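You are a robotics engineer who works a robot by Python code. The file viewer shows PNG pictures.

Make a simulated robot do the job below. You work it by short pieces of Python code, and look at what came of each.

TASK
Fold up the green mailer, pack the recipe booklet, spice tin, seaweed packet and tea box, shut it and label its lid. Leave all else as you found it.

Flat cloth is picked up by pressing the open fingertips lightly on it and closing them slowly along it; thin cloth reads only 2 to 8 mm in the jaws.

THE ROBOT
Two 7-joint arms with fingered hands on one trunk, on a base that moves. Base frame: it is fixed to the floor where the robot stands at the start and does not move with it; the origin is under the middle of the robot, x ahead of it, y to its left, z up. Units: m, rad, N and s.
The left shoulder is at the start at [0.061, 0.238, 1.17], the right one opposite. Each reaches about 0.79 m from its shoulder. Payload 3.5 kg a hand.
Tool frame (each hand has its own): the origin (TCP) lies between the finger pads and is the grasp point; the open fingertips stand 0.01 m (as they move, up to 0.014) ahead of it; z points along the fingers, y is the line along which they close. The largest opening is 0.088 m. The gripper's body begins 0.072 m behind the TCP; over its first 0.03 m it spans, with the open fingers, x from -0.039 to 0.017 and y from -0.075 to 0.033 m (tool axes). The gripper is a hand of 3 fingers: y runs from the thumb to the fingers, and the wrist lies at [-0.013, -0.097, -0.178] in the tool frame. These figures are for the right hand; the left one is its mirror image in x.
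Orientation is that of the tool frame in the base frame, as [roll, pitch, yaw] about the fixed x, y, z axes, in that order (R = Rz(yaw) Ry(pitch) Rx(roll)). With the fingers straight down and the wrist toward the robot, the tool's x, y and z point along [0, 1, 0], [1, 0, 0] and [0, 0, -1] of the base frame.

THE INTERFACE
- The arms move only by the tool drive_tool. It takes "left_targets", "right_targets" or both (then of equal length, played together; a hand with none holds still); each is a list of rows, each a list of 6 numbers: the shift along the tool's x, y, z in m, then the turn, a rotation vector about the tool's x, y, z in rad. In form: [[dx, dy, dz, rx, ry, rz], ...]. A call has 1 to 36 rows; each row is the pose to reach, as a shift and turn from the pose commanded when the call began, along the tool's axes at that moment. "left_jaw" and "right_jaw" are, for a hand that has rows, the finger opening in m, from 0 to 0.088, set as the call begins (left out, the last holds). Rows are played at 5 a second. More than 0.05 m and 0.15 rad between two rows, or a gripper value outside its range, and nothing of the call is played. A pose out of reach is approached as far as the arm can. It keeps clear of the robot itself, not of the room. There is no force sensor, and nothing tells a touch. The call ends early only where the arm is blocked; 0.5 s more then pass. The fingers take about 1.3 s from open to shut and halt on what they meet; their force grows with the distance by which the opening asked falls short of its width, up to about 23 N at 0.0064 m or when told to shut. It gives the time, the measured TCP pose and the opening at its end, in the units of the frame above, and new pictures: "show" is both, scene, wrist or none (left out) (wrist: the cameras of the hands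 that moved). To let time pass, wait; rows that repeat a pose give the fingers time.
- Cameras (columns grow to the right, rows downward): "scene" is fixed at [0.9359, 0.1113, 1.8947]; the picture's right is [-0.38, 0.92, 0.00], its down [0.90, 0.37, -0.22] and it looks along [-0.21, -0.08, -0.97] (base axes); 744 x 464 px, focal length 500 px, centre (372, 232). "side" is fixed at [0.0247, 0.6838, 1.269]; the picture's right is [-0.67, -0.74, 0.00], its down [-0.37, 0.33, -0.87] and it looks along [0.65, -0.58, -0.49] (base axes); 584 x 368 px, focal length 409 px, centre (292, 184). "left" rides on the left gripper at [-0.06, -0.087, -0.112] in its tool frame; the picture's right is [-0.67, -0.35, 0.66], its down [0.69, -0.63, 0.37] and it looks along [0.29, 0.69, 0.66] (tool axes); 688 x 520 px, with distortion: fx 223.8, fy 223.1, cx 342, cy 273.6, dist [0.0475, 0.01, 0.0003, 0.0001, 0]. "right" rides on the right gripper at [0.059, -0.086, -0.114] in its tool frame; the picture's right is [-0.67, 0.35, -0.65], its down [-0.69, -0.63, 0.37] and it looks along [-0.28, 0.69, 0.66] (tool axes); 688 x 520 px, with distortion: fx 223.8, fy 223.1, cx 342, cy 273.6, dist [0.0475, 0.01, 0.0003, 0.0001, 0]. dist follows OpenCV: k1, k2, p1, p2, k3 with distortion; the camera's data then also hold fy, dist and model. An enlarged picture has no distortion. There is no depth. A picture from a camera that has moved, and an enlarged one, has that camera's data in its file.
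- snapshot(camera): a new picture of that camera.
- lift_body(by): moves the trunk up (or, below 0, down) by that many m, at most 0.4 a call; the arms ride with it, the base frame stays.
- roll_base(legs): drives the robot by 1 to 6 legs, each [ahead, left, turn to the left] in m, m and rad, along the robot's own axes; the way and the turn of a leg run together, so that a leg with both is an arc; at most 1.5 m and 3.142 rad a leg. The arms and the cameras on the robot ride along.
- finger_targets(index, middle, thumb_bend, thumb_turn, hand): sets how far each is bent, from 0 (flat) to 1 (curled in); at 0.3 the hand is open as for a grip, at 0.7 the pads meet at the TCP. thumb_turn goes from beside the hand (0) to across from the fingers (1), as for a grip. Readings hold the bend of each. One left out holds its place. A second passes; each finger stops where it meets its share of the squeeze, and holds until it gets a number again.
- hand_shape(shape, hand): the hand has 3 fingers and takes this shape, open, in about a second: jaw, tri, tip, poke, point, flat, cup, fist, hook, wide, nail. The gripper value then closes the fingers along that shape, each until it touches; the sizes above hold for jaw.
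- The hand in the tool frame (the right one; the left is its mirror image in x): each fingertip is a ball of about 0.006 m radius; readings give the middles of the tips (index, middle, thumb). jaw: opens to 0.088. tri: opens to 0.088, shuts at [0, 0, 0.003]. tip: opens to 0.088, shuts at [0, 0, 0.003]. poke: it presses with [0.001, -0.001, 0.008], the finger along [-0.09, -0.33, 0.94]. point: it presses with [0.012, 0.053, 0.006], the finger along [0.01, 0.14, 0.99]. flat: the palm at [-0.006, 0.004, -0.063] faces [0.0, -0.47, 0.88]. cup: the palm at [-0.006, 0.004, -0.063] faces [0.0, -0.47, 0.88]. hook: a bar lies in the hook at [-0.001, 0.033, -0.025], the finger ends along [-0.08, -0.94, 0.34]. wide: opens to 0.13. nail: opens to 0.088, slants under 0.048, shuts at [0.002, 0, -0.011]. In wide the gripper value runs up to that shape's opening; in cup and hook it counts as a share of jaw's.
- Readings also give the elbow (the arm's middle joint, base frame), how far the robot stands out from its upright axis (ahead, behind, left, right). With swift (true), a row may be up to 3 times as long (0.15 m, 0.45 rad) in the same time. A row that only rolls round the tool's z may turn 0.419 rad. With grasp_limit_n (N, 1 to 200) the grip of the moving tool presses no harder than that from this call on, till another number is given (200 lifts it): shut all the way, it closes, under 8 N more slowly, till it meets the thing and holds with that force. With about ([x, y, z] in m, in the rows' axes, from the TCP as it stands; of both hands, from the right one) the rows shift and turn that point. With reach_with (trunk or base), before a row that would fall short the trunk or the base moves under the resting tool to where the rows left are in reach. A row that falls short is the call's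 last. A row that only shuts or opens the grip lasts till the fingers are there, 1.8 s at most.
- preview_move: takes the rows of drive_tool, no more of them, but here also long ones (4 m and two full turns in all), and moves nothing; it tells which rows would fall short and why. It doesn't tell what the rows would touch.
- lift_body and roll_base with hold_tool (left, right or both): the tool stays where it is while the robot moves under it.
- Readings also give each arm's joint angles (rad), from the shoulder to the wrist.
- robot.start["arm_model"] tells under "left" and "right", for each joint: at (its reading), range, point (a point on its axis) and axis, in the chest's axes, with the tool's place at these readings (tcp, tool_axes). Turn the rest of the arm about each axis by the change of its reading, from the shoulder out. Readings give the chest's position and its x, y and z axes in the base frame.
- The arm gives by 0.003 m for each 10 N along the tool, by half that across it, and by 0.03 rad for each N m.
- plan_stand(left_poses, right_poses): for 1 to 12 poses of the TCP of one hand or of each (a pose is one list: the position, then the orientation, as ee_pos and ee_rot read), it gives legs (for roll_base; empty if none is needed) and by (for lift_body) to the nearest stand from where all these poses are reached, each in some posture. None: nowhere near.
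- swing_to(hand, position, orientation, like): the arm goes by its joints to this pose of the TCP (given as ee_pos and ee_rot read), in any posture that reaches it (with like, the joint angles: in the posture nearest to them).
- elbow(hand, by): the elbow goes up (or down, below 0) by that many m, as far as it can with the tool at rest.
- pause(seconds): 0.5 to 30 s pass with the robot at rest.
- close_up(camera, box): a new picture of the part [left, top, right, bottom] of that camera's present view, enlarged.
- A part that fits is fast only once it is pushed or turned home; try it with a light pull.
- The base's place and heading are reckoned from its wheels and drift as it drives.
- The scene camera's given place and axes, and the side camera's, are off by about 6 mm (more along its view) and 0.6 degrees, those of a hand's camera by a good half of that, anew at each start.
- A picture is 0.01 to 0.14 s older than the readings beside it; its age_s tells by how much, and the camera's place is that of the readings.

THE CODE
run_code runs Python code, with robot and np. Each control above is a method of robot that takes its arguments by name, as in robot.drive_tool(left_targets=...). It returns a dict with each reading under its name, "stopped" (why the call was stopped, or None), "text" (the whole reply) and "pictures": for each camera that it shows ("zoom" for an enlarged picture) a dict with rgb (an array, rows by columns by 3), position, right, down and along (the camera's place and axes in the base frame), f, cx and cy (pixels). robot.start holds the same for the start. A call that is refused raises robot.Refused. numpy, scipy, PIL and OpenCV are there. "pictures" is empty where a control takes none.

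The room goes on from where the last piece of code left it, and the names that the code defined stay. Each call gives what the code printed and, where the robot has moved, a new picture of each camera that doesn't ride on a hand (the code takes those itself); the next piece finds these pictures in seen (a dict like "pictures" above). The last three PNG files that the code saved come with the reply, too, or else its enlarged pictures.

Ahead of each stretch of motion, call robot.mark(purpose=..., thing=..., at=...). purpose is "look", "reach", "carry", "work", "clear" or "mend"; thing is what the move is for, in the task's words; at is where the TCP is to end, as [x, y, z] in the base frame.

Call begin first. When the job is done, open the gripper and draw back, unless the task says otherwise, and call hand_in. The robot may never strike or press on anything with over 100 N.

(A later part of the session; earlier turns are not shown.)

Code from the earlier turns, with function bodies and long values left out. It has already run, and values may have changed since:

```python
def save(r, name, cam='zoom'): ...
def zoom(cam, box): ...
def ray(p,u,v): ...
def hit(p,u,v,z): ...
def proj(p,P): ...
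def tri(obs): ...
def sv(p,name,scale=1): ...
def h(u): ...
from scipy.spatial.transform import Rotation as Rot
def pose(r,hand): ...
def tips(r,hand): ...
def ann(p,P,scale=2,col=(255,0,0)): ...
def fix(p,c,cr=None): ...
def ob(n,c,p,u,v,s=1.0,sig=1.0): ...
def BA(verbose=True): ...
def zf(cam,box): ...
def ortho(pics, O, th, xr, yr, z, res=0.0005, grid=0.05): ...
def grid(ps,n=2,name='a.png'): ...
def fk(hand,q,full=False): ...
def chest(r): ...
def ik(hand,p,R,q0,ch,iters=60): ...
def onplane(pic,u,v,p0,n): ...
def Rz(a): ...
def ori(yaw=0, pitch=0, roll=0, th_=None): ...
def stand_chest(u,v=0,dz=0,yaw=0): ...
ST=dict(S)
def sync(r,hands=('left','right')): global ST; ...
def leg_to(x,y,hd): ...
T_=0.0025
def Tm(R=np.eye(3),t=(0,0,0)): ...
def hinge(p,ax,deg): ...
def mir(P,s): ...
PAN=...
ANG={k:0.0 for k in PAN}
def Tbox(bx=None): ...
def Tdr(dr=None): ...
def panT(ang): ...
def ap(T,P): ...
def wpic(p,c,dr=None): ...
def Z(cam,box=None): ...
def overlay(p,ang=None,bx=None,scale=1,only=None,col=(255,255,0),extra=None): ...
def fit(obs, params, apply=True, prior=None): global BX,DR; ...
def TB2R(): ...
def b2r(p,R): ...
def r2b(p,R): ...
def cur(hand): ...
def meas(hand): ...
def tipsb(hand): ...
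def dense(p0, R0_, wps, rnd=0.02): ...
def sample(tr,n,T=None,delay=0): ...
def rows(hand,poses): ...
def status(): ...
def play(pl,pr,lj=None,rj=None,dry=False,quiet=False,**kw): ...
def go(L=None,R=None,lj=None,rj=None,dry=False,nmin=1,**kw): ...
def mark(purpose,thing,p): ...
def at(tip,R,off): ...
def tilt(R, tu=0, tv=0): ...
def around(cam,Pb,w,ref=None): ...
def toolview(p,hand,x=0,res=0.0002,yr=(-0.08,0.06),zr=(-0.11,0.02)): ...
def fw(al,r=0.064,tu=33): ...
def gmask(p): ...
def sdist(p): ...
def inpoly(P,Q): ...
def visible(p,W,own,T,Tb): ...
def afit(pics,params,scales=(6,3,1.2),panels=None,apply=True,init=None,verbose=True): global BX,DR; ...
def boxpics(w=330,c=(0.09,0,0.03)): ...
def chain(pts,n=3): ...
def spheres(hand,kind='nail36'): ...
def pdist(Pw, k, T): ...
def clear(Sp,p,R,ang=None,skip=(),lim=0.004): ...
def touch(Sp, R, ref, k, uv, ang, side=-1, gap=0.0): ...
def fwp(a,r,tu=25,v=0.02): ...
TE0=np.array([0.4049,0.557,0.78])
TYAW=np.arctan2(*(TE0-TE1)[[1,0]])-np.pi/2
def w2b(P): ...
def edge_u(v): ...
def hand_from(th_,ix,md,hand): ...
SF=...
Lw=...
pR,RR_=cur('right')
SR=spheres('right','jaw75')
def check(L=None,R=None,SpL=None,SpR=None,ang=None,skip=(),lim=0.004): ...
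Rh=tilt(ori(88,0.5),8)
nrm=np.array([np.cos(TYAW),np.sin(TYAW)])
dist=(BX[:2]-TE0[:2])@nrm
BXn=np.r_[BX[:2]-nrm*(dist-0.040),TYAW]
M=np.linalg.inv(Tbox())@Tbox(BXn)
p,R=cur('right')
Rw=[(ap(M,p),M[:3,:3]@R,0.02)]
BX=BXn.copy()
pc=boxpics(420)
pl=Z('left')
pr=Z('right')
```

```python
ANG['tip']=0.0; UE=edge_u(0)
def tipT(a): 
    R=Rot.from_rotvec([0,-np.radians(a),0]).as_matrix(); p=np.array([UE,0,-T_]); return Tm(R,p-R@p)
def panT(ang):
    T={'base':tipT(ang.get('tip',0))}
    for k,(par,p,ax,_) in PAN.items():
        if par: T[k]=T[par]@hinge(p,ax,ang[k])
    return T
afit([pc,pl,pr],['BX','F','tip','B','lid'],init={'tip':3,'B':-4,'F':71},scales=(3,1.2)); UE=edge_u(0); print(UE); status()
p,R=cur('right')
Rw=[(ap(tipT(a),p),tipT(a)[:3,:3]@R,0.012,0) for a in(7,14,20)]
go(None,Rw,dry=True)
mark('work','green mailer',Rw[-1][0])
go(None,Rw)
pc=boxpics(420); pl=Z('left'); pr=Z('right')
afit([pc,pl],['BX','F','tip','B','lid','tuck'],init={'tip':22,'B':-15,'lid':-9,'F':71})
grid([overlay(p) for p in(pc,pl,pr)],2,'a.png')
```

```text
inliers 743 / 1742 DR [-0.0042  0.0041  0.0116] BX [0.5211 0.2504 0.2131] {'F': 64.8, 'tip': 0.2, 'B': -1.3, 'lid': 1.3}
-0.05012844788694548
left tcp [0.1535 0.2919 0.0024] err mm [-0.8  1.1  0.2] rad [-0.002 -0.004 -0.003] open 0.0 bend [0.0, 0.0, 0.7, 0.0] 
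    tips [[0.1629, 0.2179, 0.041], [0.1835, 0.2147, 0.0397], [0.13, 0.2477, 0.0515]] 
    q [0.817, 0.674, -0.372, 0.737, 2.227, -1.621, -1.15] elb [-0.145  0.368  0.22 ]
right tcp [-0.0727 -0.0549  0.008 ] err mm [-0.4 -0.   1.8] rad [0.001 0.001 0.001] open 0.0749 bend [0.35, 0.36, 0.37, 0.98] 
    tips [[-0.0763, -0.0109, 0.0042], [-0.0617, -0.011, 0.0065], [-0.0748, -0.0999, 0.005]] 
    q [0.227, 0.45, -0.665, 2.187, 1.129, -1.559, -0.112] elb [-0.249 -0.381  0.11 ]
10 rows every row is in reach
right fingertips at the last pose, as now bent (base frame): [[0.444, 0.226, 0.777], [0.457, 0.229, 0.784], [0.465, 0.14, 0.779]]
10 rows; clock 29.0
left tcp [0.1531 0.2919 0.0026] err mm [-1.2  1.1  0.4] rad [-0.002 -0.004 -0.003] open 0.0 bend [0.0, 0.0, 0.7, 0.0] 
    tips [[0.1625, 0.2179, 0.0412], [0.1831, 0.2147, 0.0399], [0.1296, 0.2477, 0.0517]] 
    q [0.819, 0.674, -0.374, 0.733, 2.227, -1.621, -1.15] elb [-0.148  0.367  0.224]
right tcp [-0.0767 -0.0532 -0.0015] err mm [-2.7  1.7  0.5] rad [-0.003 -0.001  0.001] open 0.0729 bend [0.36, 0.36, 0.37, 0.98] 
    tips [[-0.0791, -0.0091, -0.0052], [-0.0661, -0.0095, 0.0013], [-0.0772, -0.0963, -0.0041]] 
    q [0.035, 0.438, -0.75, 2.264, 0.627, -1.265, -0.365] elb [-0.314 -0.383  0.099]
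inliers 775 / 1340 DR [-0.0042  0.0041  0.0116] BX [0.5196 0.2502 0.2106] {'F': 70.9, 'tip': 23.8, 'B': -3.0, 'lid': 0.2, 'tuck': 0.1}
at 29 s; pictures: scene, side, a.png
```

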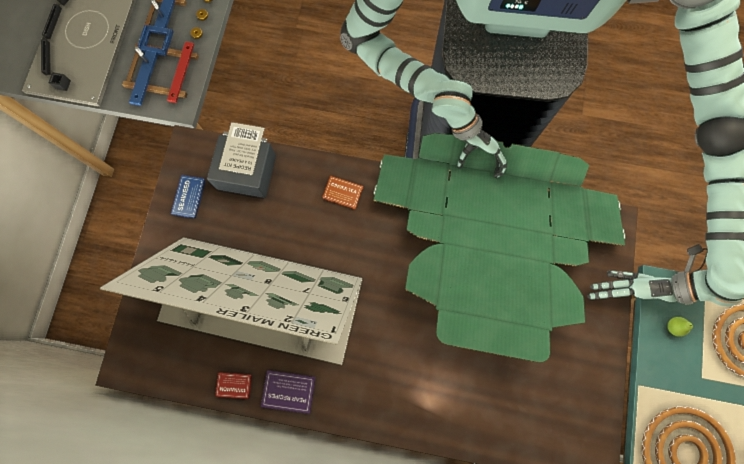

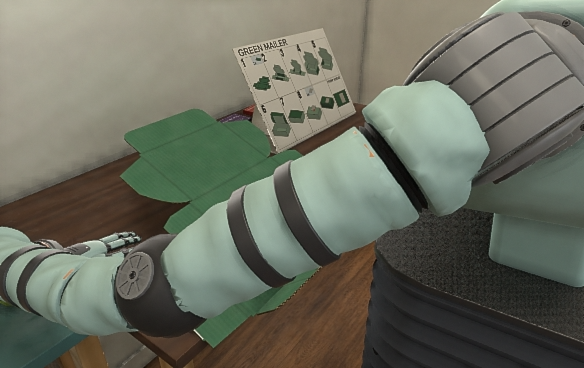

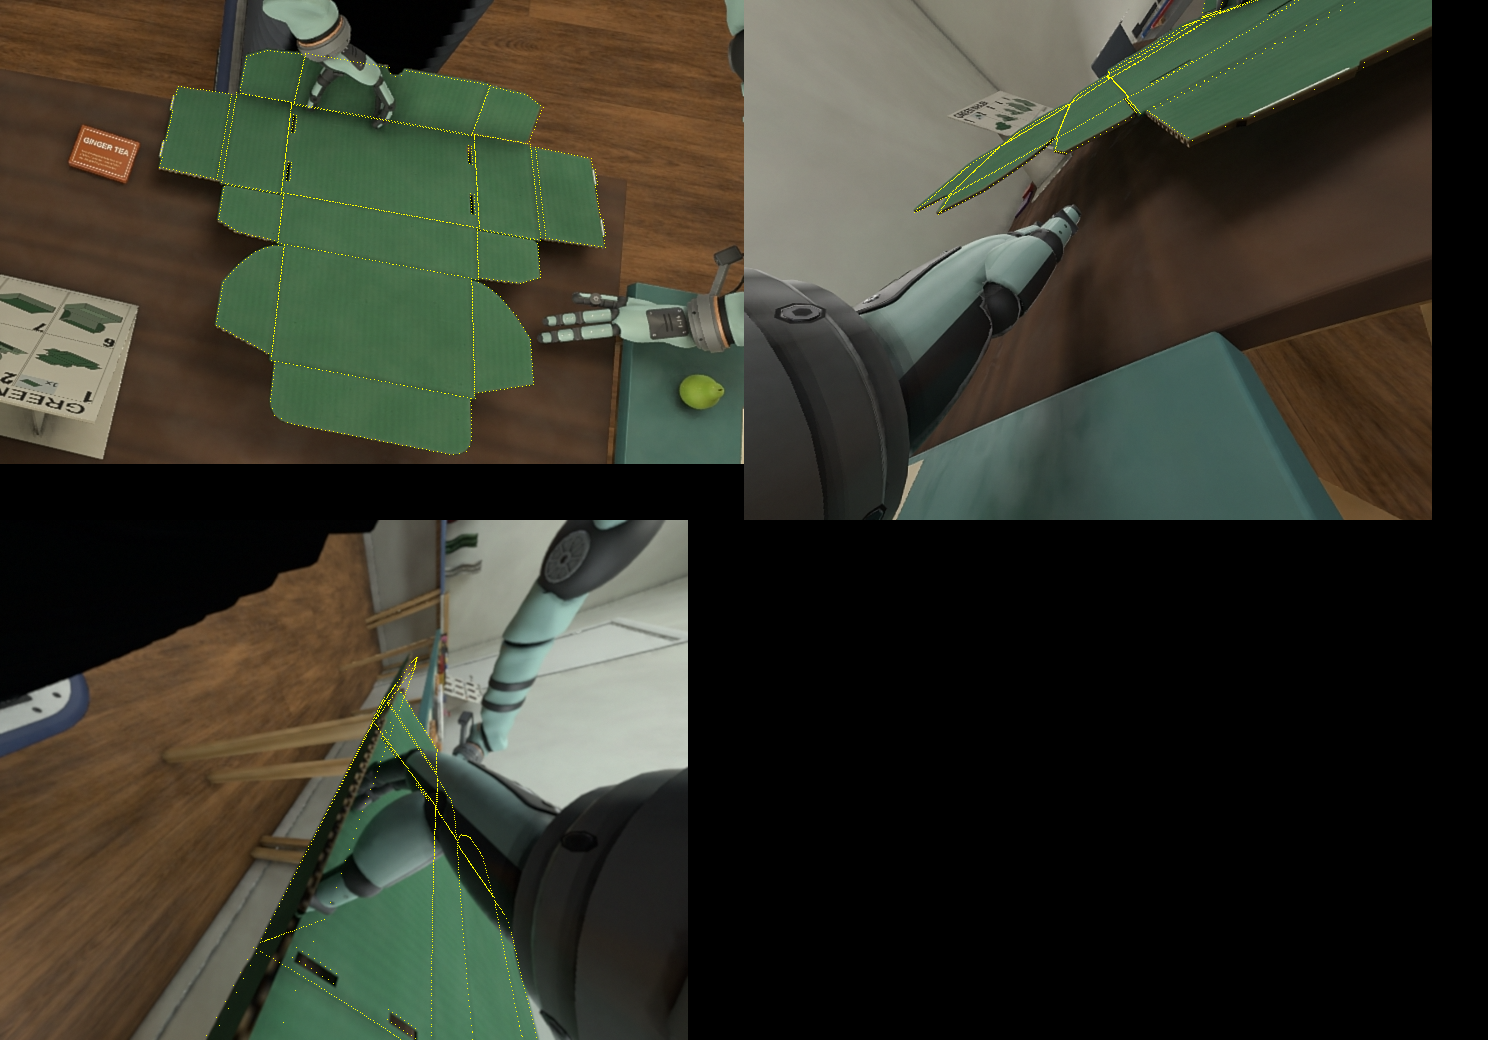

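```python
UE=edge_u(0); print(UE)
SF=hand_from([(-.02,-.024,-.08,.013),(-.032,.0,-.064,.010),(-.036,.027,-.050,.0075),(-.0342,.0474,-.0387,.0065)],[(-.008,.024,-.066,.008),(-.0085,.056,-.042,.007),(-.0095,.071,-.029,.0065),(-.0104,.0811,-.0193,.006)],[(.009,.024,-.066,.008),(.009,.060,-.040,.008),(.009,.078,-.026,.007),(.0086,.0891,-.0159,.006)],'left')
tt_=np.array([-0.035,0.037,-0.044])
def bwp(a,yaw,pitch,r=0.058,v=0.09,tip=0,roll=0):
    an={'B':a,'tip':tip,'lid':0,'tuck':0}; p,R=touch(SF,ori(yaw,pitch,roll),tt_,'B',(0.079+r,v),an); return p,R,an
q=np.array(ST['left_joint angles']); cp,cR=chest(ST); chb=r2b(cp,cR)
for a,yaw,pitch,tip in[(0,-84,26,14),(40,-86,24,0),(55,-88,22,0),(70,-90,18,0),(90,-92,14,0),(110,-92,10,0),(125,-90,6,0),(137,-88,3,0)]:
    p,R,an=bwp(a,yaw,pitch,tip=tip); q,e,P=ik('left',p,R,q,chb,100)
    print(a,p,clear(SF,p,R,an,lim=0.008),'ik',round(e,4),np.round(q,2),'wrist',np.round(P[5],3))
Rh=tilt(ori(88,1),30); ph=np.array([-0.012,-0.06,0.0085])
for a in(110,120,130,137): print(a,clear(SR,ph,Rh,{'B':a,'tip':0,'lid':0,'tuck':0},lim=0.012))
```

```text
-0.048612367348114006
0 [ 0.1675  0.1075 -0.024 ] {'B': (0.0, 4), 'lid': (-4.4, 10), 'eBL': (-5.7, 0), 'iL': (6.5, 38), 'fL': (-8.7, 30)} ik 0.0001 [ 0.96  0.31 -0.38  0.44  2.23 -1.56 -1.37] wrist [0.163 0.273 0.093]
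40 [ 0.1654  0.1083 -0.0289] {'B': (0.0, 4), 'eBL': (-1.3, 0), 'fL': (1.9, 32)} ik 0.0002 [ 1.01  0.29 -0.4   0.36  2.22 -1.59 -1.41] wrist [0.167 0.27  0.094]
55 [ 0.1565  0.109  -0.0153] {'B': (0.0, 4), 'eBL': (-0.7, 3), 'fL': (7.4, 35)} ik 0.0001 [ 0.92  0.36 -0.44  0.63  2.19 -1.59 -1.25] wrist [0.164 0.266 0.113]
70 [ 0.144   0.1116 -0.0037] {'B': (0.0, 4), 'lid': (7.5, 5), 'eBL': (-0.2, 3)} ik 0.0001 [ 0.87  0.42 -0.49  0.84  2.14 -1.58 -1.11] wrist [0.157 0.259 0.136]
90 [0.1242 0.114  0.0051] {'B': (0.0, 6), 'lid': (6.6, 5), 'eBL': (1.7, 4)} ik 0.0001 [ 0.82  0.49 -0.54  1.05  2.1  -1.57 -0.99] wrist [0.142 0.251 0.154]
110 [0.1032 0.1176 0.0064] {'B': (0.0, 9), 'lid': (7.1, 5), 'eBL': (4.2, 4)} ik 0.0 [ 0.76  0.55 -0.57  1.23  2.03 -1.54 -0.88] wrist [0.12  0.243 0.165]
125 [0.0885 0.1222 0.0041] {'B': (0.0, 9), 'eBL': (7.5, 4)} ik 0.0 [ 0.72  0.6  -0.61  1.36  1.94 -1.5  -0.77] wrist [0.101 0.237 0.171]
137 [0.0775 0.1258 0.0001] {'B': (0.0, 9)} ik 0.0 [ 0.7   0.63 -0.63  1.44  1.87 -1.46 -0.69] wrist [0.086 0.232 0.173]
110 {'base': (-0.5, 19), 'eFR': (6.4, 38), 'table': (2.0, 19)}
120 {'base': (-0.5, 19), 'eFR': (6.4, 38), 'table': (2.0, 19)}
130 {'base': (-0.5, 19), 'lid': (-4.0, 36), 'tuck': (9.0, 37), 'eFR': (6.4, 38), 'fR': (-11.0, 37), 'table': (2.0, 19)}
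137 {'base': (-0.5, 19), 'lid': (-24.5, 35), 'tuck': (2.5, 36), 'eFR': (6.4, 38), 'fR': (-31.4, 36), 'table': (2.0, 19)}
at 29 s; pictures: none, as the robot has not moved
```

```python
res=[]
for yaw in(50,60,70,80,90,100):
  for roll in(-25,-32,-40,-48):
    for u in(-0.02,-0.005,0.01):
      for v in(-0.06,-0.08):
        R=ori(yaw,1.5,roll); p=np.array([u,v,0.0085]); an={'tip':0,'lid':0,'tuck':0,'F':71}
        c=clear(SR,p,R,{**an,'B':90},skip=('base','oR'),lim=0.003); c.pop('table',None)
        if c: continue
        a=110
        while a<145 and not {k for k in clear(SR,p,R,{**an,'B':a+2},skip=('base','oR','F','eFR'),lim=0.0)}-{'table'}: a+=2
        cam=p+R@SR[38,:3]; th_u=(p+R@[0,-0.044,0])[0]
        res.append((a,yaw,roll,u,v,round(th_u,3),np.round(cam,3).tolist()))
for x in sorted(res,reverse=True)[:25]: print(x)
```

```text
(136, 70, -40, -0.005, -0.08, np.float64(-0.02), [-0.153, -0.126, 0.059])
(136, 50, -40, -0.005, -0.06, np.float64(-0.033), [-0.159, -0.052, 0.059])
(136, 50, -40, -0.005, -0.08, np.float64(-0.033), [-0.159, -0.072, 0.059])
(134, 90, -40, -0.02, -0.06, np.float64(-0.02), [-0.143, -0.153, 0.059])
(134, 90, -40, -0.02, -0.08, np.float64(-0.02), [-0.143, -0.173, 0.059])
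(134, 80, -40, -0.005, -0.06, np.float64(-0.013), [-0.142, -0.131, 0.059])
(134, 80, -40, -0.005, -0.08, np.float64(-0.013), [-0.142, -0.151, 0.059])
(134, 70, -32, -0.02, -0.08, np.float64(-0.035), [-0.16, -0.129, 0.076])
(134, 70, -40, -0.005, -0.06, np.float64(-0.02), [-0.153, -0.106, 0.059])
(134, 60, -40, -0.005, -0.06, np.float64(-0.027), [-0.158, -0.079, 0.059])
(134, 60, -40, -0.005, -0.08, np.float64(-0.027), [-0.158, -0.099, 0.059])
(132, 100, -40, -0.02, -0.08, np.float64(-0.012), [-0.125, -0.193, 0.059])
(132, 90, -40, -0.005, -0.06, np.float64(-0.005), [-0.128, -0.153, 0.059])
(132, 90, -40, -0.005, -0.08, np.float64(-0.005), [-0.128, -0.173, 0.059])
(132, 80, -32, -0.02, -0.06, np.float64(-0.028), [-0.149, -0.132, 0.076])
(132, 80, -32, -0.02, -0.08, np.float64(-0.028), [-0.149, -0.152, 0.076])
(132, 70, -32, -0.02, -0.06, np.float64(-0.035), [-0.16, -0.109, 0.076])
(132, 70, -40, 0.01, -0.06, np.float64(-0.005), [-0.138, -0.106, 0.059])
(132, 70, -40, 0.01, -0.08, np.float64(-0.005), [-0.138, -0.126, 0.059])
(132, 60, -32, -0.02, -0.06, np.float64(-0.042), [-0.166, -0.084, 0.076])
(132, 60, -32, -0.02, -0.08, np.float64(-0.042), [-0.166, -0.104, 0.076])
(132, 60, -40, 0.01, -0.06, np.float64(-0.012), [-0.143, -0.079, 0.059])
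(132, 60, -40, 0.01, -0.08, np.float64(-0.012), [-0.143, -0.099, 0.059])
(132, 50, -32, -0.02, -0.06, np.float64(-0.048), [-0.168, -0.058, 0.076])
(132, 50, -32, -0.02, -0.08, np.float64(-0.048), [-0.168, -0.078, 0.076])
at 29 s; pictures: none, as the robot has not moved
```

```python
p0,R0l,an=bwp(0,-79,24,tip=14,v=0.088)
Lw=[(p0+[0.0,0.07,0.004],ori(-77,20),0.03,0.03),(p0,R0l,0.02)]
check(Lw,None,SF,SR,lim=0.006)
go(Lw,None,dry=True)
mark('reach','green mailer',p0)
go(Lw,None)
p,R=cur('right'); Rh=ori(80,1.5,-40)
Rw=[(p+[0.002,0,0.008],R,0.008,0.003),(p+[0.014,-0.002,0.022],R,0.015,0.008),((-0.012,-0.065,0.032),Rh,0.02,0.008),((-0.005,-0.065,0.02),Rh,0.01,0.004),((-0.004,-0.065,0.0035),Rh,0.006)]
check(None,Rw,SF,SR,ang={'tip':14},lim=0.002)
go(None,Rw,dry=True)
```

```text
8 L {'iL': (0.8, 38)} R {}
9 L {'iL': (-1.5, 38)} R {}
10 L {'iL': (-2.1, 38)} R {}
11 L {'iL': (-2.5, 38)} R {}
12 L {'iL': (-2.7, 38)} R {}
13 L {'iL': (-2.6, 38)} R {}
14 L {'iL': (-2.4, 38)} R {}
15 L {'iL': (-2.0, 38)} R {}
rows 8 hand-hand min 0.208
8 rows every row is in reach
left fingertips at the last pose, as now bent (base frame): [[0.671, 0.334, 0.806], [0.692, 0.333, 0.806], [0.633, 0.36, 0.81]]
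8 rows; clock 31.1
left tcp [ 0.166   0.1104 -0.0273] err mm [-0.8  0.1  1.4] rad [0.001 0.003 0.001] open 0.0 bend [0.0, 0.0, 0.7, 0.0] 
    tips [[0.1687, 0.0433, 0.0233], [0.189, 0.0384, 0.0234], [0.1379, 0.0767, 0.0275]] 
    q [0.831, 0.363, -0.384, 0.728, 2.112, -1.421, -1.227] elb [-0.125  0.284  0.185]
right tcp [-0.0754 -0.0536 -0.0015] err mm [-3.   1.6  0.5] rad [-0.002  0.     0.003] open 0.0715 bend [0.37, 0.36, 0.38, 0.98] 
    tips [[-0.0779, -0.0109, -0.0051], [-0.065, -0.0099, 0.0013], [-0.0757, -0.0967, -0.0041]] 
    q [0.035, 0.438, -0.752, 2.265, 0.627, -1.265, -0.367] elb [-0.311 -0.384  0.099]
0 L {} R {'base': (-1.4, 19), 'F': (-8.0, 1), 'table': (-4.9, 19)}
1 L {} R {'base': (1.9, 19), 'F': (-5.0, 1), 'table': (-1.3, 19)}
2 L {} R {'F': (0.2, 1)}
15 L {} R {'base': (-0.8, 19)}
16 L {} R {'base': (-4.3, 19)}
17 L {} R {'base': (-6.0, 19)}
18 L {} R {'base': (-6.1, 18)}
19 L {} R {'base': (-6.2, 9), 'table': (2.0, 19)}
20 L {} R {'base': (-6.6, 8), 'table': (-0.9, 19)}
21 L {} R {'base': (-6.7, 27), 'table': (-3.7, 19)}
rows 11 hand-hand min 0.15
11 rows every row is in reach
right fingertips at the last pose, as now bent (base frame): [[0.521, 0.232, 0.783], [0.531, 0.232, 0.792], [0.528, 0.145, 0.785]]
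at 31 s; pictures: scene, side
```

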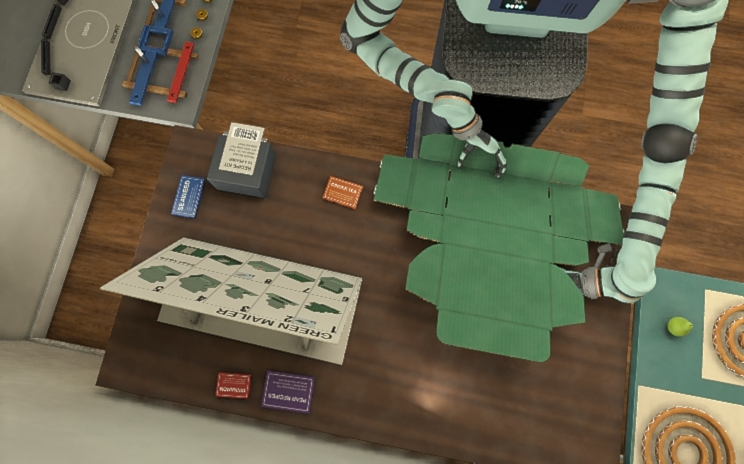

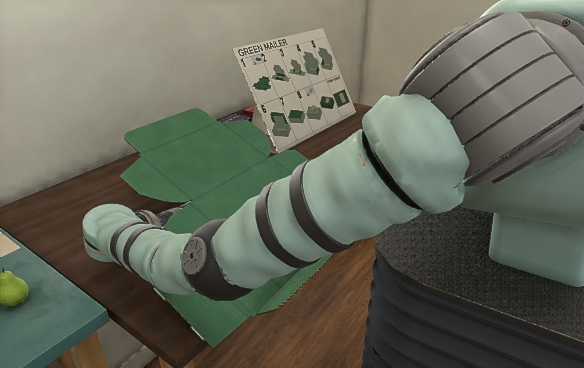

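```python
pL,RL=meas('left'); cpos=pL+RL@[-0.06,-0.087,-0.112]; print(cpos)
z1=around('scene',cpos,90); pl=Z('left')
grid([overlay(z1,extra=ap(Tbox(),[cpos])),overlay(pl),around('side',cpos,120)],2,'a.png')
```

```text
[0.0834 0.2215 0.04  ]
at 31 s; pictures: a.png
```

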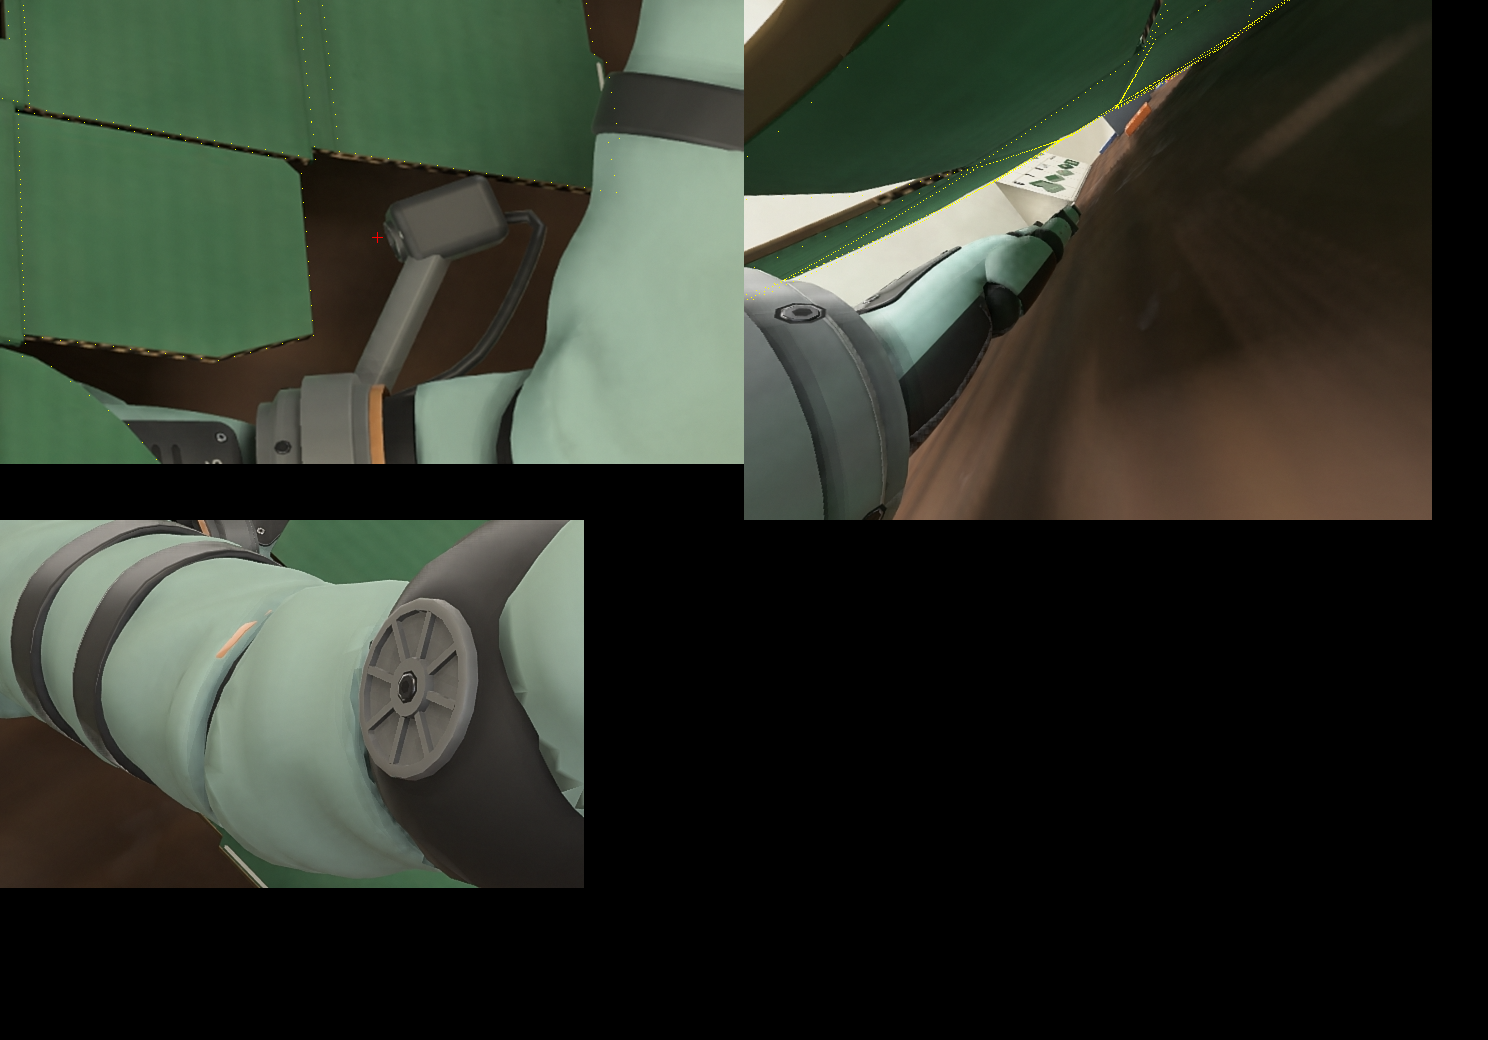

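```python
SF[38]=[-.064,-.096,-.121,.016]
SR[38]=[.064,-.096,-.121,.016]
p1,R1,an=bwp(0,-84,21,tip=15,v=0.088)
print(p1,clear(SF,p1,R1,{**an,'tip':19},lim=0.015))
for a in (35,40,45,50): print(a,clear(SF,p1,R1,{**an,'tip':0,'B':a},lim=0.008))
Lw=[(p1,R1,0.012)]
tl=dense(*cur('left'),Lw); tr=dense(*cur('right'),Rw); n=int(np.ceil(tr[0][-1]))+2
play(sample(tl,n,T=3),sample(tr,n,T=n-1,delay=1),dry=True)
```

```text
[ 0.1671  0.1103 -0.0221] {'B': (9.8, 30), 'lid': (10.0, 30), 'eBL': (5.0, 0), 'iL': (11.2, 38), 'fL': (1.6, 35)}
35 {'B': (-9.2, 4), 'lid': (-3.8, 10), 'eBL': (-11.0, 2), 'fL': (-13.0, 32)}
40 {'B': (-4.9, 4), 'lid': (3.8, 5), 'eBL': (-7.2, 1), 'fL': (-5.4, 32)}
45 {'B': (0.7, 4), 'lid': (7.2, 4), 'eBL': (-1.3, 1), 'fL': (-0.7, 35)}
50 {'B': (6.3, 4), 'eBL': (4.9, 1), 'fL': (5.3, 35)}
13 rows every row is in reach
left fingertips at the last pose, as now bent (base frame): [[0.666, 0.33, 0.809], [0.687, 0.328, 0.809], [0.631, 0.359, 0.815]]
right fingertips at the last pose, as now bent (base frame): [[0.521, 0.232, 0.783], [0.531, 0.232, 0.792], [0.528, 0.145, 0.785]]
at 31 s; pictures: scene, side
```

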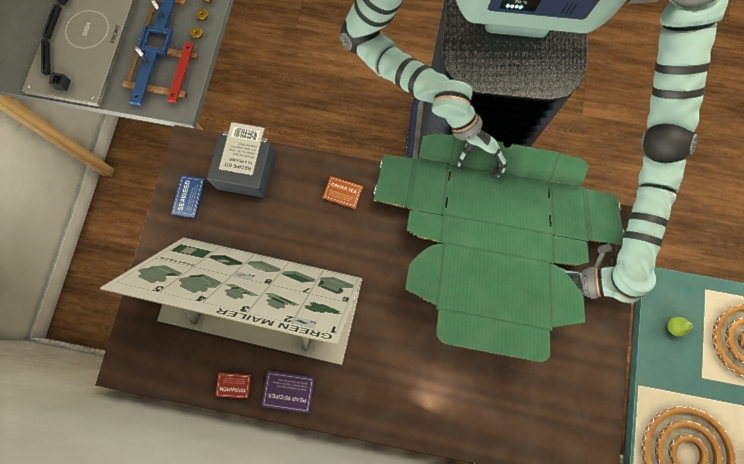

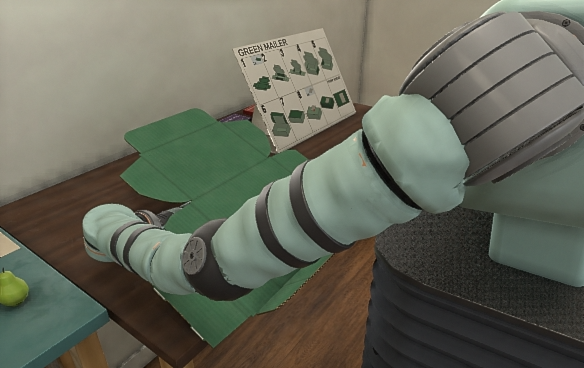

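```python
mark('work','green mailer',Rw[-1][0])
play(sample(tl,n,T=3),sample(tr,n,T=n-1,delay=1))
ANG.update(tip=0,B=45,lid=0,tuck=0)
pc=boxpics(420); pl=Z('left'); pr=Z('right')
afit([pc],['BX','B','lid','F','tip'])
grid([overlay(p) for p in(pc,pl,pr)],2,'a.png')
```

```text
13 rows; clock 34.3
left tcp [ 0.1674  0.1116 -0.0212] err mm [0.3 1.3 0.9] rad [-0.004  0.001 -0.006] open 0.0 bend [0.0, 0.0, 0.32, 0.0] 
    tips [[0.1639, 0.0423, 0.0262], [0.1836, 0.0355, 0.0259], [0.1371, 0.0787, 0.0343]] 
    q [0.911, 0.349, -0.407, 0.628, 2.126, -1.524, -1.241] elb [-0.11   0.273  0.201]
right tcp [-0.008  -0.0635  0.0091] err mm [-4.   1.5  5.6] rad [ 0.008 -0.007  0.001] open 0.0756 bend [0.36, 0.36, 0.36, 0.99] 
    tips [[0.0003, -0.0211, 0.0067], [0.0081, -0.0218, 0.0144], [-0.012, -0.1073, 0.008]] 
    q [0.065, 0.387, -0.714, 2.175, 0.333, -1.105, -0.354] elb [-0.302 -0.366  0.096]
inliers 439 / 779 DR [-0.0042  0.0041  0.0116] BX [0.5242 0.251  0.1949] {'B': 37.4, 'lid': -0.2, 'F': 67.8, 'tip': 3.3}
at 34 s; pictures: scene, side, a.png
```

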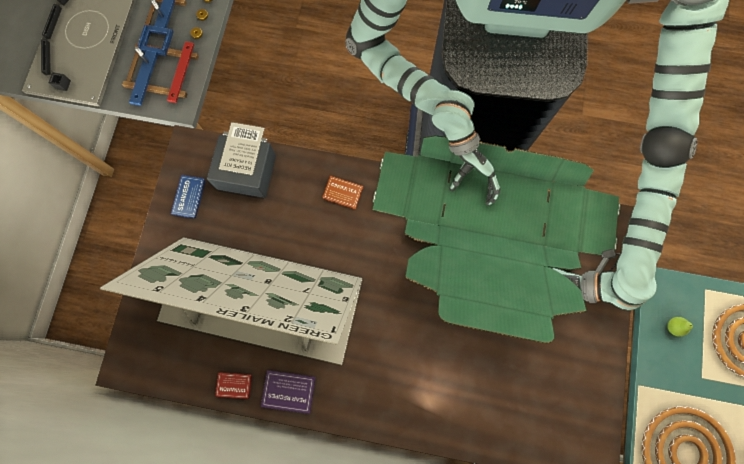

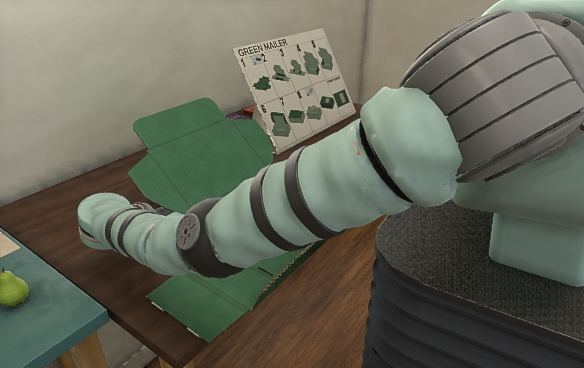

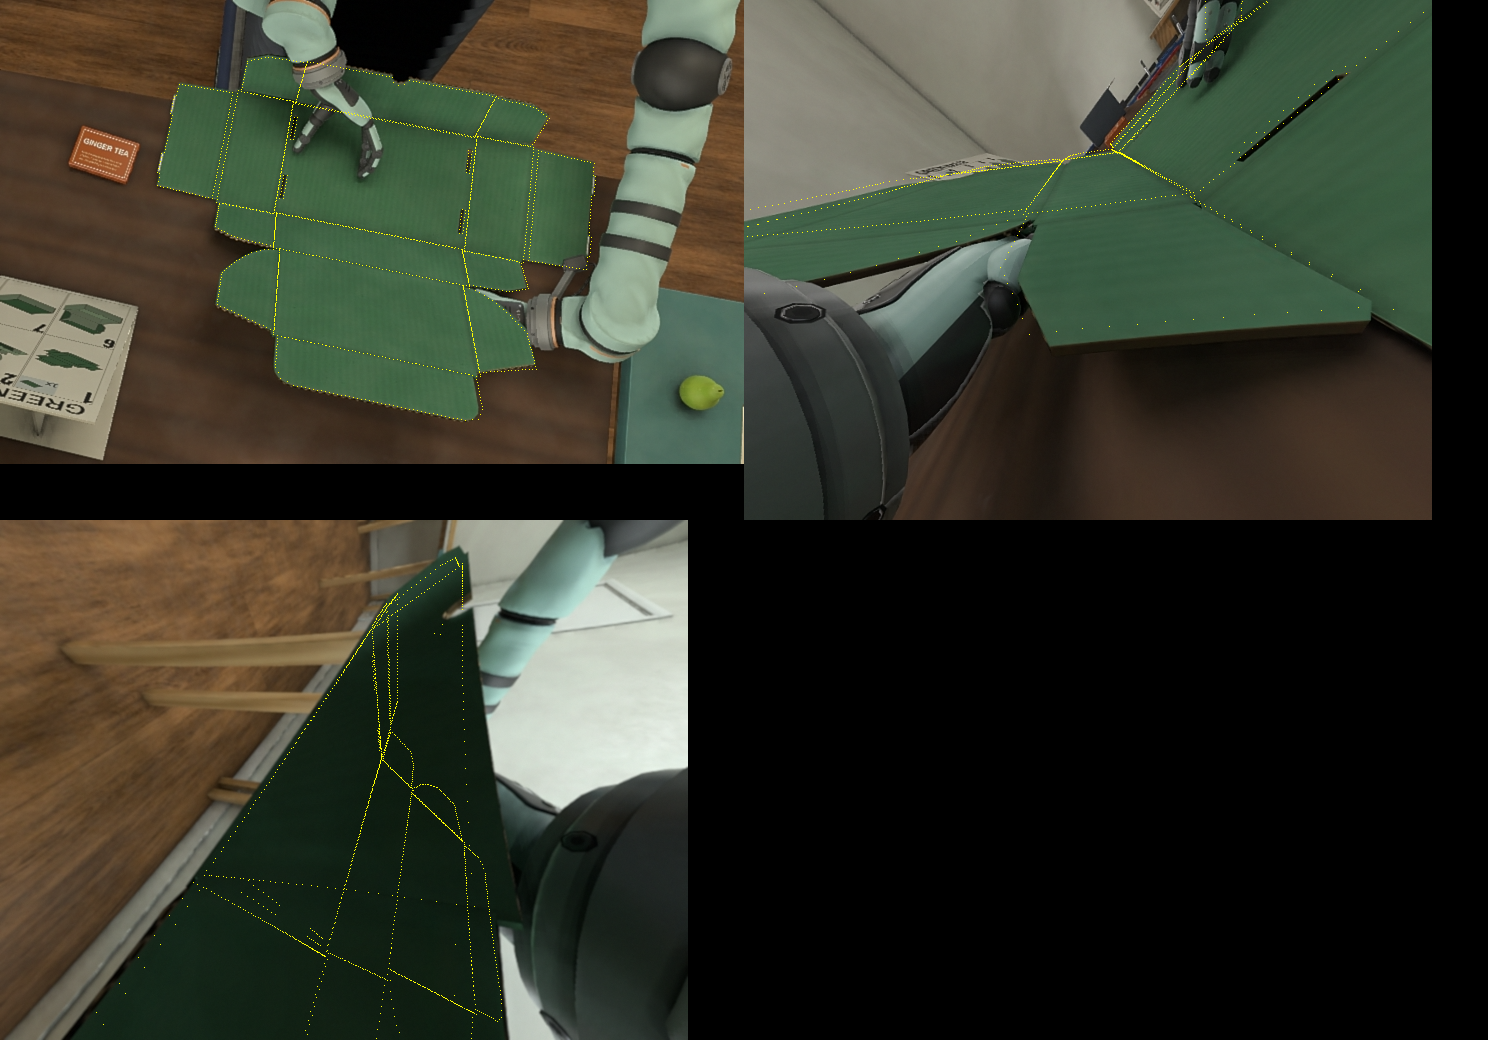

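```python
UE=edge_u(0)
z2=around('scene',np.array([0.0,-0.13,0.03]),150); z3=around('scene',np.array([0.05,0.17,0.03]),150); z4=Z('side',(130,240,290,350)); z5=Z('side',(115,85,290,215))
afit([pc,z2,z3,z4,z5,pl],['BX','B','lid','F','tip','eFR','eBL','fL','oL'],scales=(2.5,1.2))
grid([overlay(p) for p in(z2,z3,z4,pl)],2,'a.png'); status()
```

```text
inliers 1234 / 2187 DR [-0.0042  0.0041  0.0116] BX [0.522  0.2504 0.195 ] {'B': 38.3, 'lid': 1.9, 'F': 67.3, 'tip': 0.2, 'eFR': -3.0, 'eBL': 1.7, 'fL': 9.1, 'oL': 0.2}
left tcp [ 0.1633  0.1145 -0.0212] err mm [0.3 1.3 0.9] rad [-0.004  0.001 -0.006] open 0.0 bend [0.0, 0.0, 0.32, 0.0] 
    tips [[0.1608, 0.0452, 0.0262], [0.1807, 0.0387, 0.0259], [0.1334, 0.0812, 0.0343]] 
    q [0.911, 0.349, -0.407, 0.628, 2.126, -1.524, -1.241] elb [-0.117  0.271  0.201]
right tcp [-0.0094 -0.0633  0.0091] err mm [-4.   1.5  5.6] rad [ 0.008 -0.007  0.001] open 0.0756 bend [0.36, 0.36, 0.36, 0.99] 
    tips [[-0.0017, -0.0207, 0.0067], [0.0061, -0.0213, 0.0144], [-0.0127, -0.1072, 0.008]] 
    q [0.065, 0.387, -0.714, 2.175, 0.333, -1.105, -0.354] elb [-0.298 -0.37   0.096]
at 34 s; pictures: a.png
```

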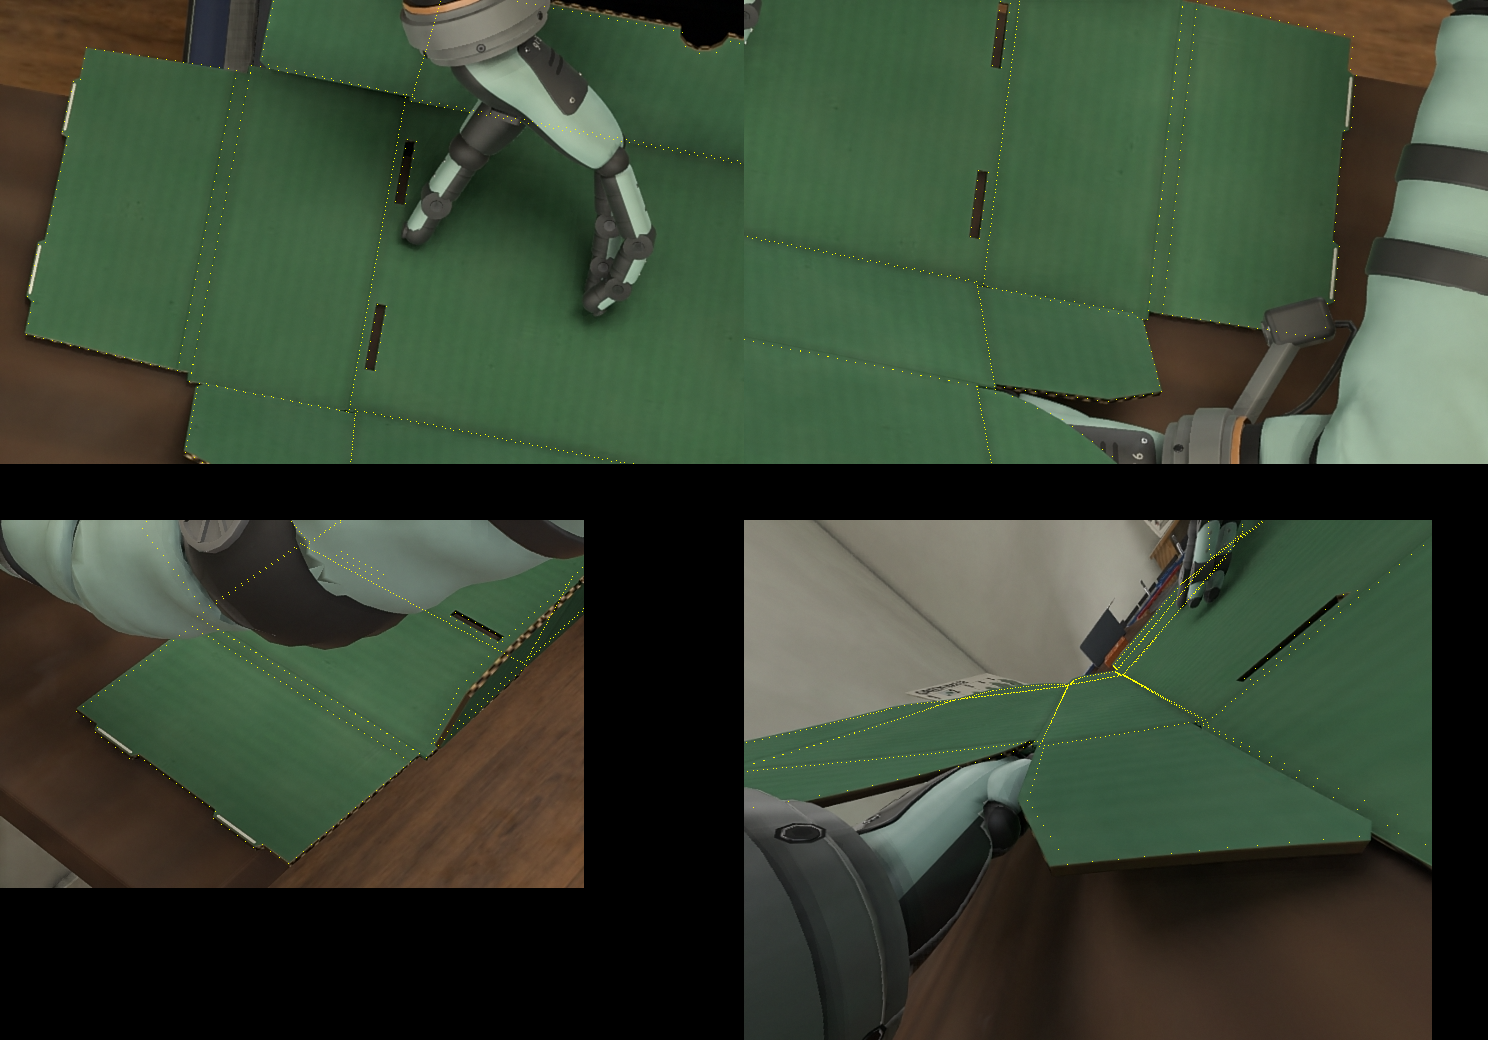

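```python
ANG.update(tip=0,oL=0,eBL=0,eFR=0,fL=0)
Lw=[(*bwp(a,yaw,pitch,r=r_,v=0.085)[:2],0.012,0.005) for a,yaw,pitch,r_ in[(55,-87,20,.06),(70,-90,17,.06),(85,-92,14,.059),(100,-92,12,.058)]]
p,R=cur('right'); Rw=[(p+[0,0,-0.0015],R,0.005)]
tl=dense(*cur('left'),Lw); n=int(np.ceil(tl[0][-1])); tr=dense(*cur('right'),Rw)
mark('work','green mailer',Lw[-1][0])
play(sample(tl,n),sample(tr,n,T=1))
pc=boxpics(420); pl=Z('left'); z4=Z('side',(115,85,400,350))
ANG.update(B=97,lid=0)
afit([pc,pl,z4],['BX','B','lid','F','tip'])
grid([overlay(p) for p in(pc,pl,z4)],2,'a.png')
```

```text
8 rows; clock 36.6
left tcp [0.115  0.1086 0.0087] err mm [ 1.6 -2.2  2.1] rad [ 0.001 -0.     0.004] open 0.0 bend [0.0, 0.0, 0.32, 0.0] 
    tips [[0.1023, 0.0336, 0.0444], [0.1211, 0.0245, 0.0428], [0.081, 0.0706, 0.0573]] 
    q [0.798, 0.489, -0.525, 1.126, 2.044, -1.593, -0.915] elb [-0.145  0.316  0.19 ]
right tcp [-0.0066 -0.0649  0.0103] err mm [-1.3 -0.2  8.3] rad [ 0.013 -0.01  -0.001] open 0.0751 bend [0.35, 0.36, 0.37, 0.98] 
    tips [[-0.0012, -0.0198, 0.0065], [0.0089, -0.0231, 0.0158], [-0.012, -0.1093, 0.0078]] 
    q [0.065, 0.387, -0.712, 2.173, 0.332, -1.1, -0.354] elb [-0.295 -0.372  0.095]
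inliers 595 / 1770 DR [-0.0042  0.0041  0.0116] BX [0.5199 0.2505 0.2089] {'B': 96.9, 'lid': -1.5, 'F': 68.7, 'tip': -0.2}
at 37 s; pictures: scene, side, a.png
```

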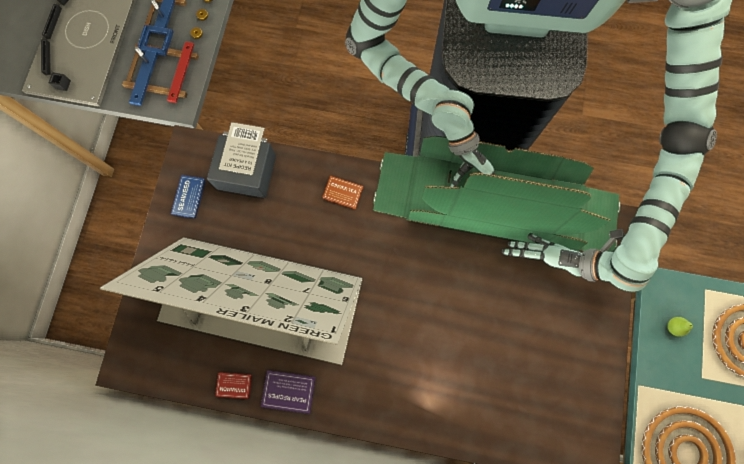

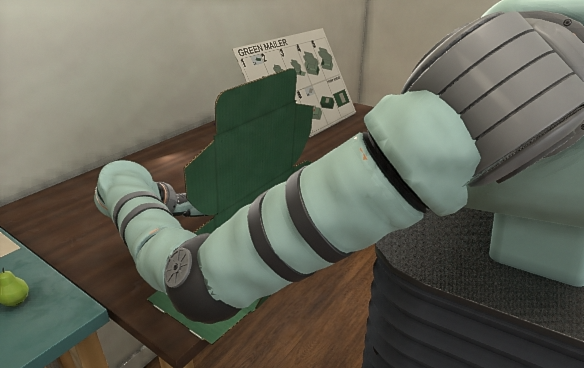

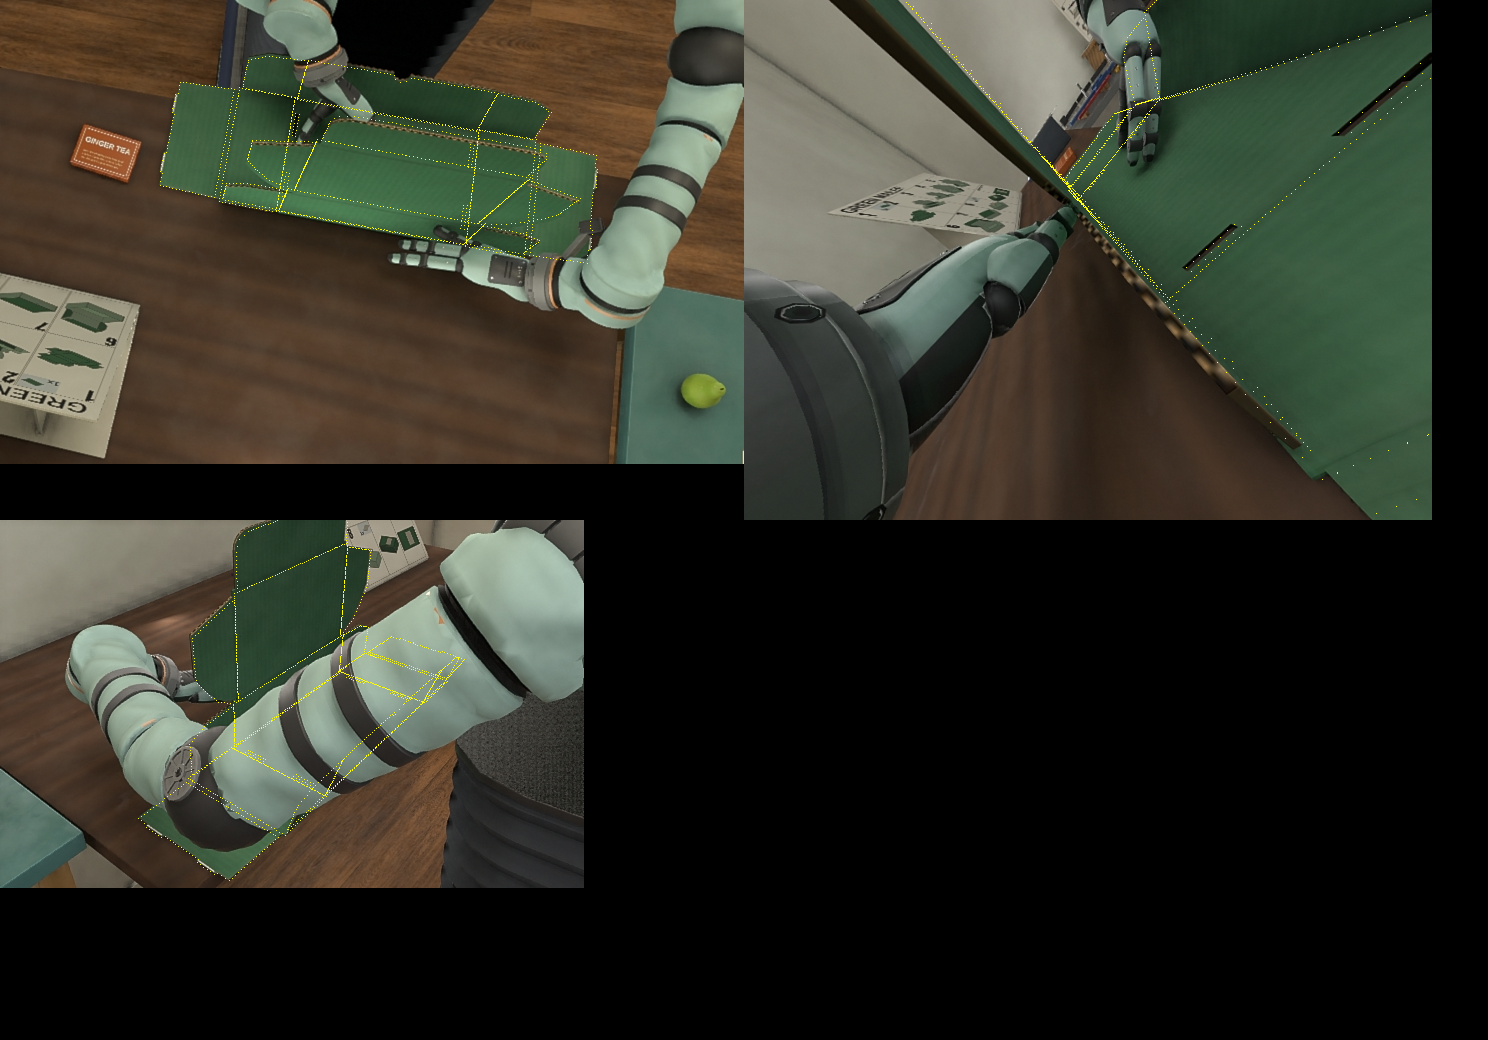

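```python
ANG.update(tip=0,lid=0)
Lw=[(*bwp(a,yaw,pitch,r=r_,v=0.085)[:2],0.012,0.005) for a,yaw,pitch,r_ in[(112,-92,10,.058),(126,-90,6,.058),(139,-88,3,.058)]]
mark('work','green mailer',Lw[-1][0])
go(Lw,None)
pc=boxpics(420); pl=Z('left'); z4=Z('side',(115,85,400,350))
ANG.update(B=132,lid=0)
afit([pc,pl,z4],['BX','B','lid','fR'])
grid([overlay(p) for p in(pc,pl,z4)],2,'a.png')
```

```text
6 rows; clock 38.3
left tcp [0.0773 0.1212 0.0012] err mm [1.3 0.4 2.3] rad [-0.007  0.004  0.002] open 0.0 bend [0.0, 0.0, 0.7, 0.0] 
    tips [[0.0699, 0.0411, 0.0254], [0.0892, 0.0336, 0.0224], [0.0461, 0.0744, 0.0441]] 
    q [0.691, 0.62, -0.618, 1.45, 1.864, -1.473, -0.674] elb [-0.171  0.354  0.187]
right tcp [-0.0056 -0.0634  0.0106] err mm [-1.4  1.8  8.6] rad [ 0.016 -0.008  0.004] open 0.0753 bend [0.36, 0.36, 0.35, 0.98] 
    tips [[-0.0, -0.0196, 0.007], [0.0103, -0.0217, 0.0162], [-0.0116, -0.1074, 0.0063]] 
    q [0.068, 0.391, -0.714, 2.171, 0.335, -1.096, -0.356] elb [-0.303 -0.369  0.097]
inliers 392 / 1460 DR [-0.0042  0.0041  0.0116] BX [0.522  0.2499 0.2015] {'B': 137.1, 'lid': -0.2, 'fR': -1.5}
at 38 s; pictures: scene, side, a.png
```

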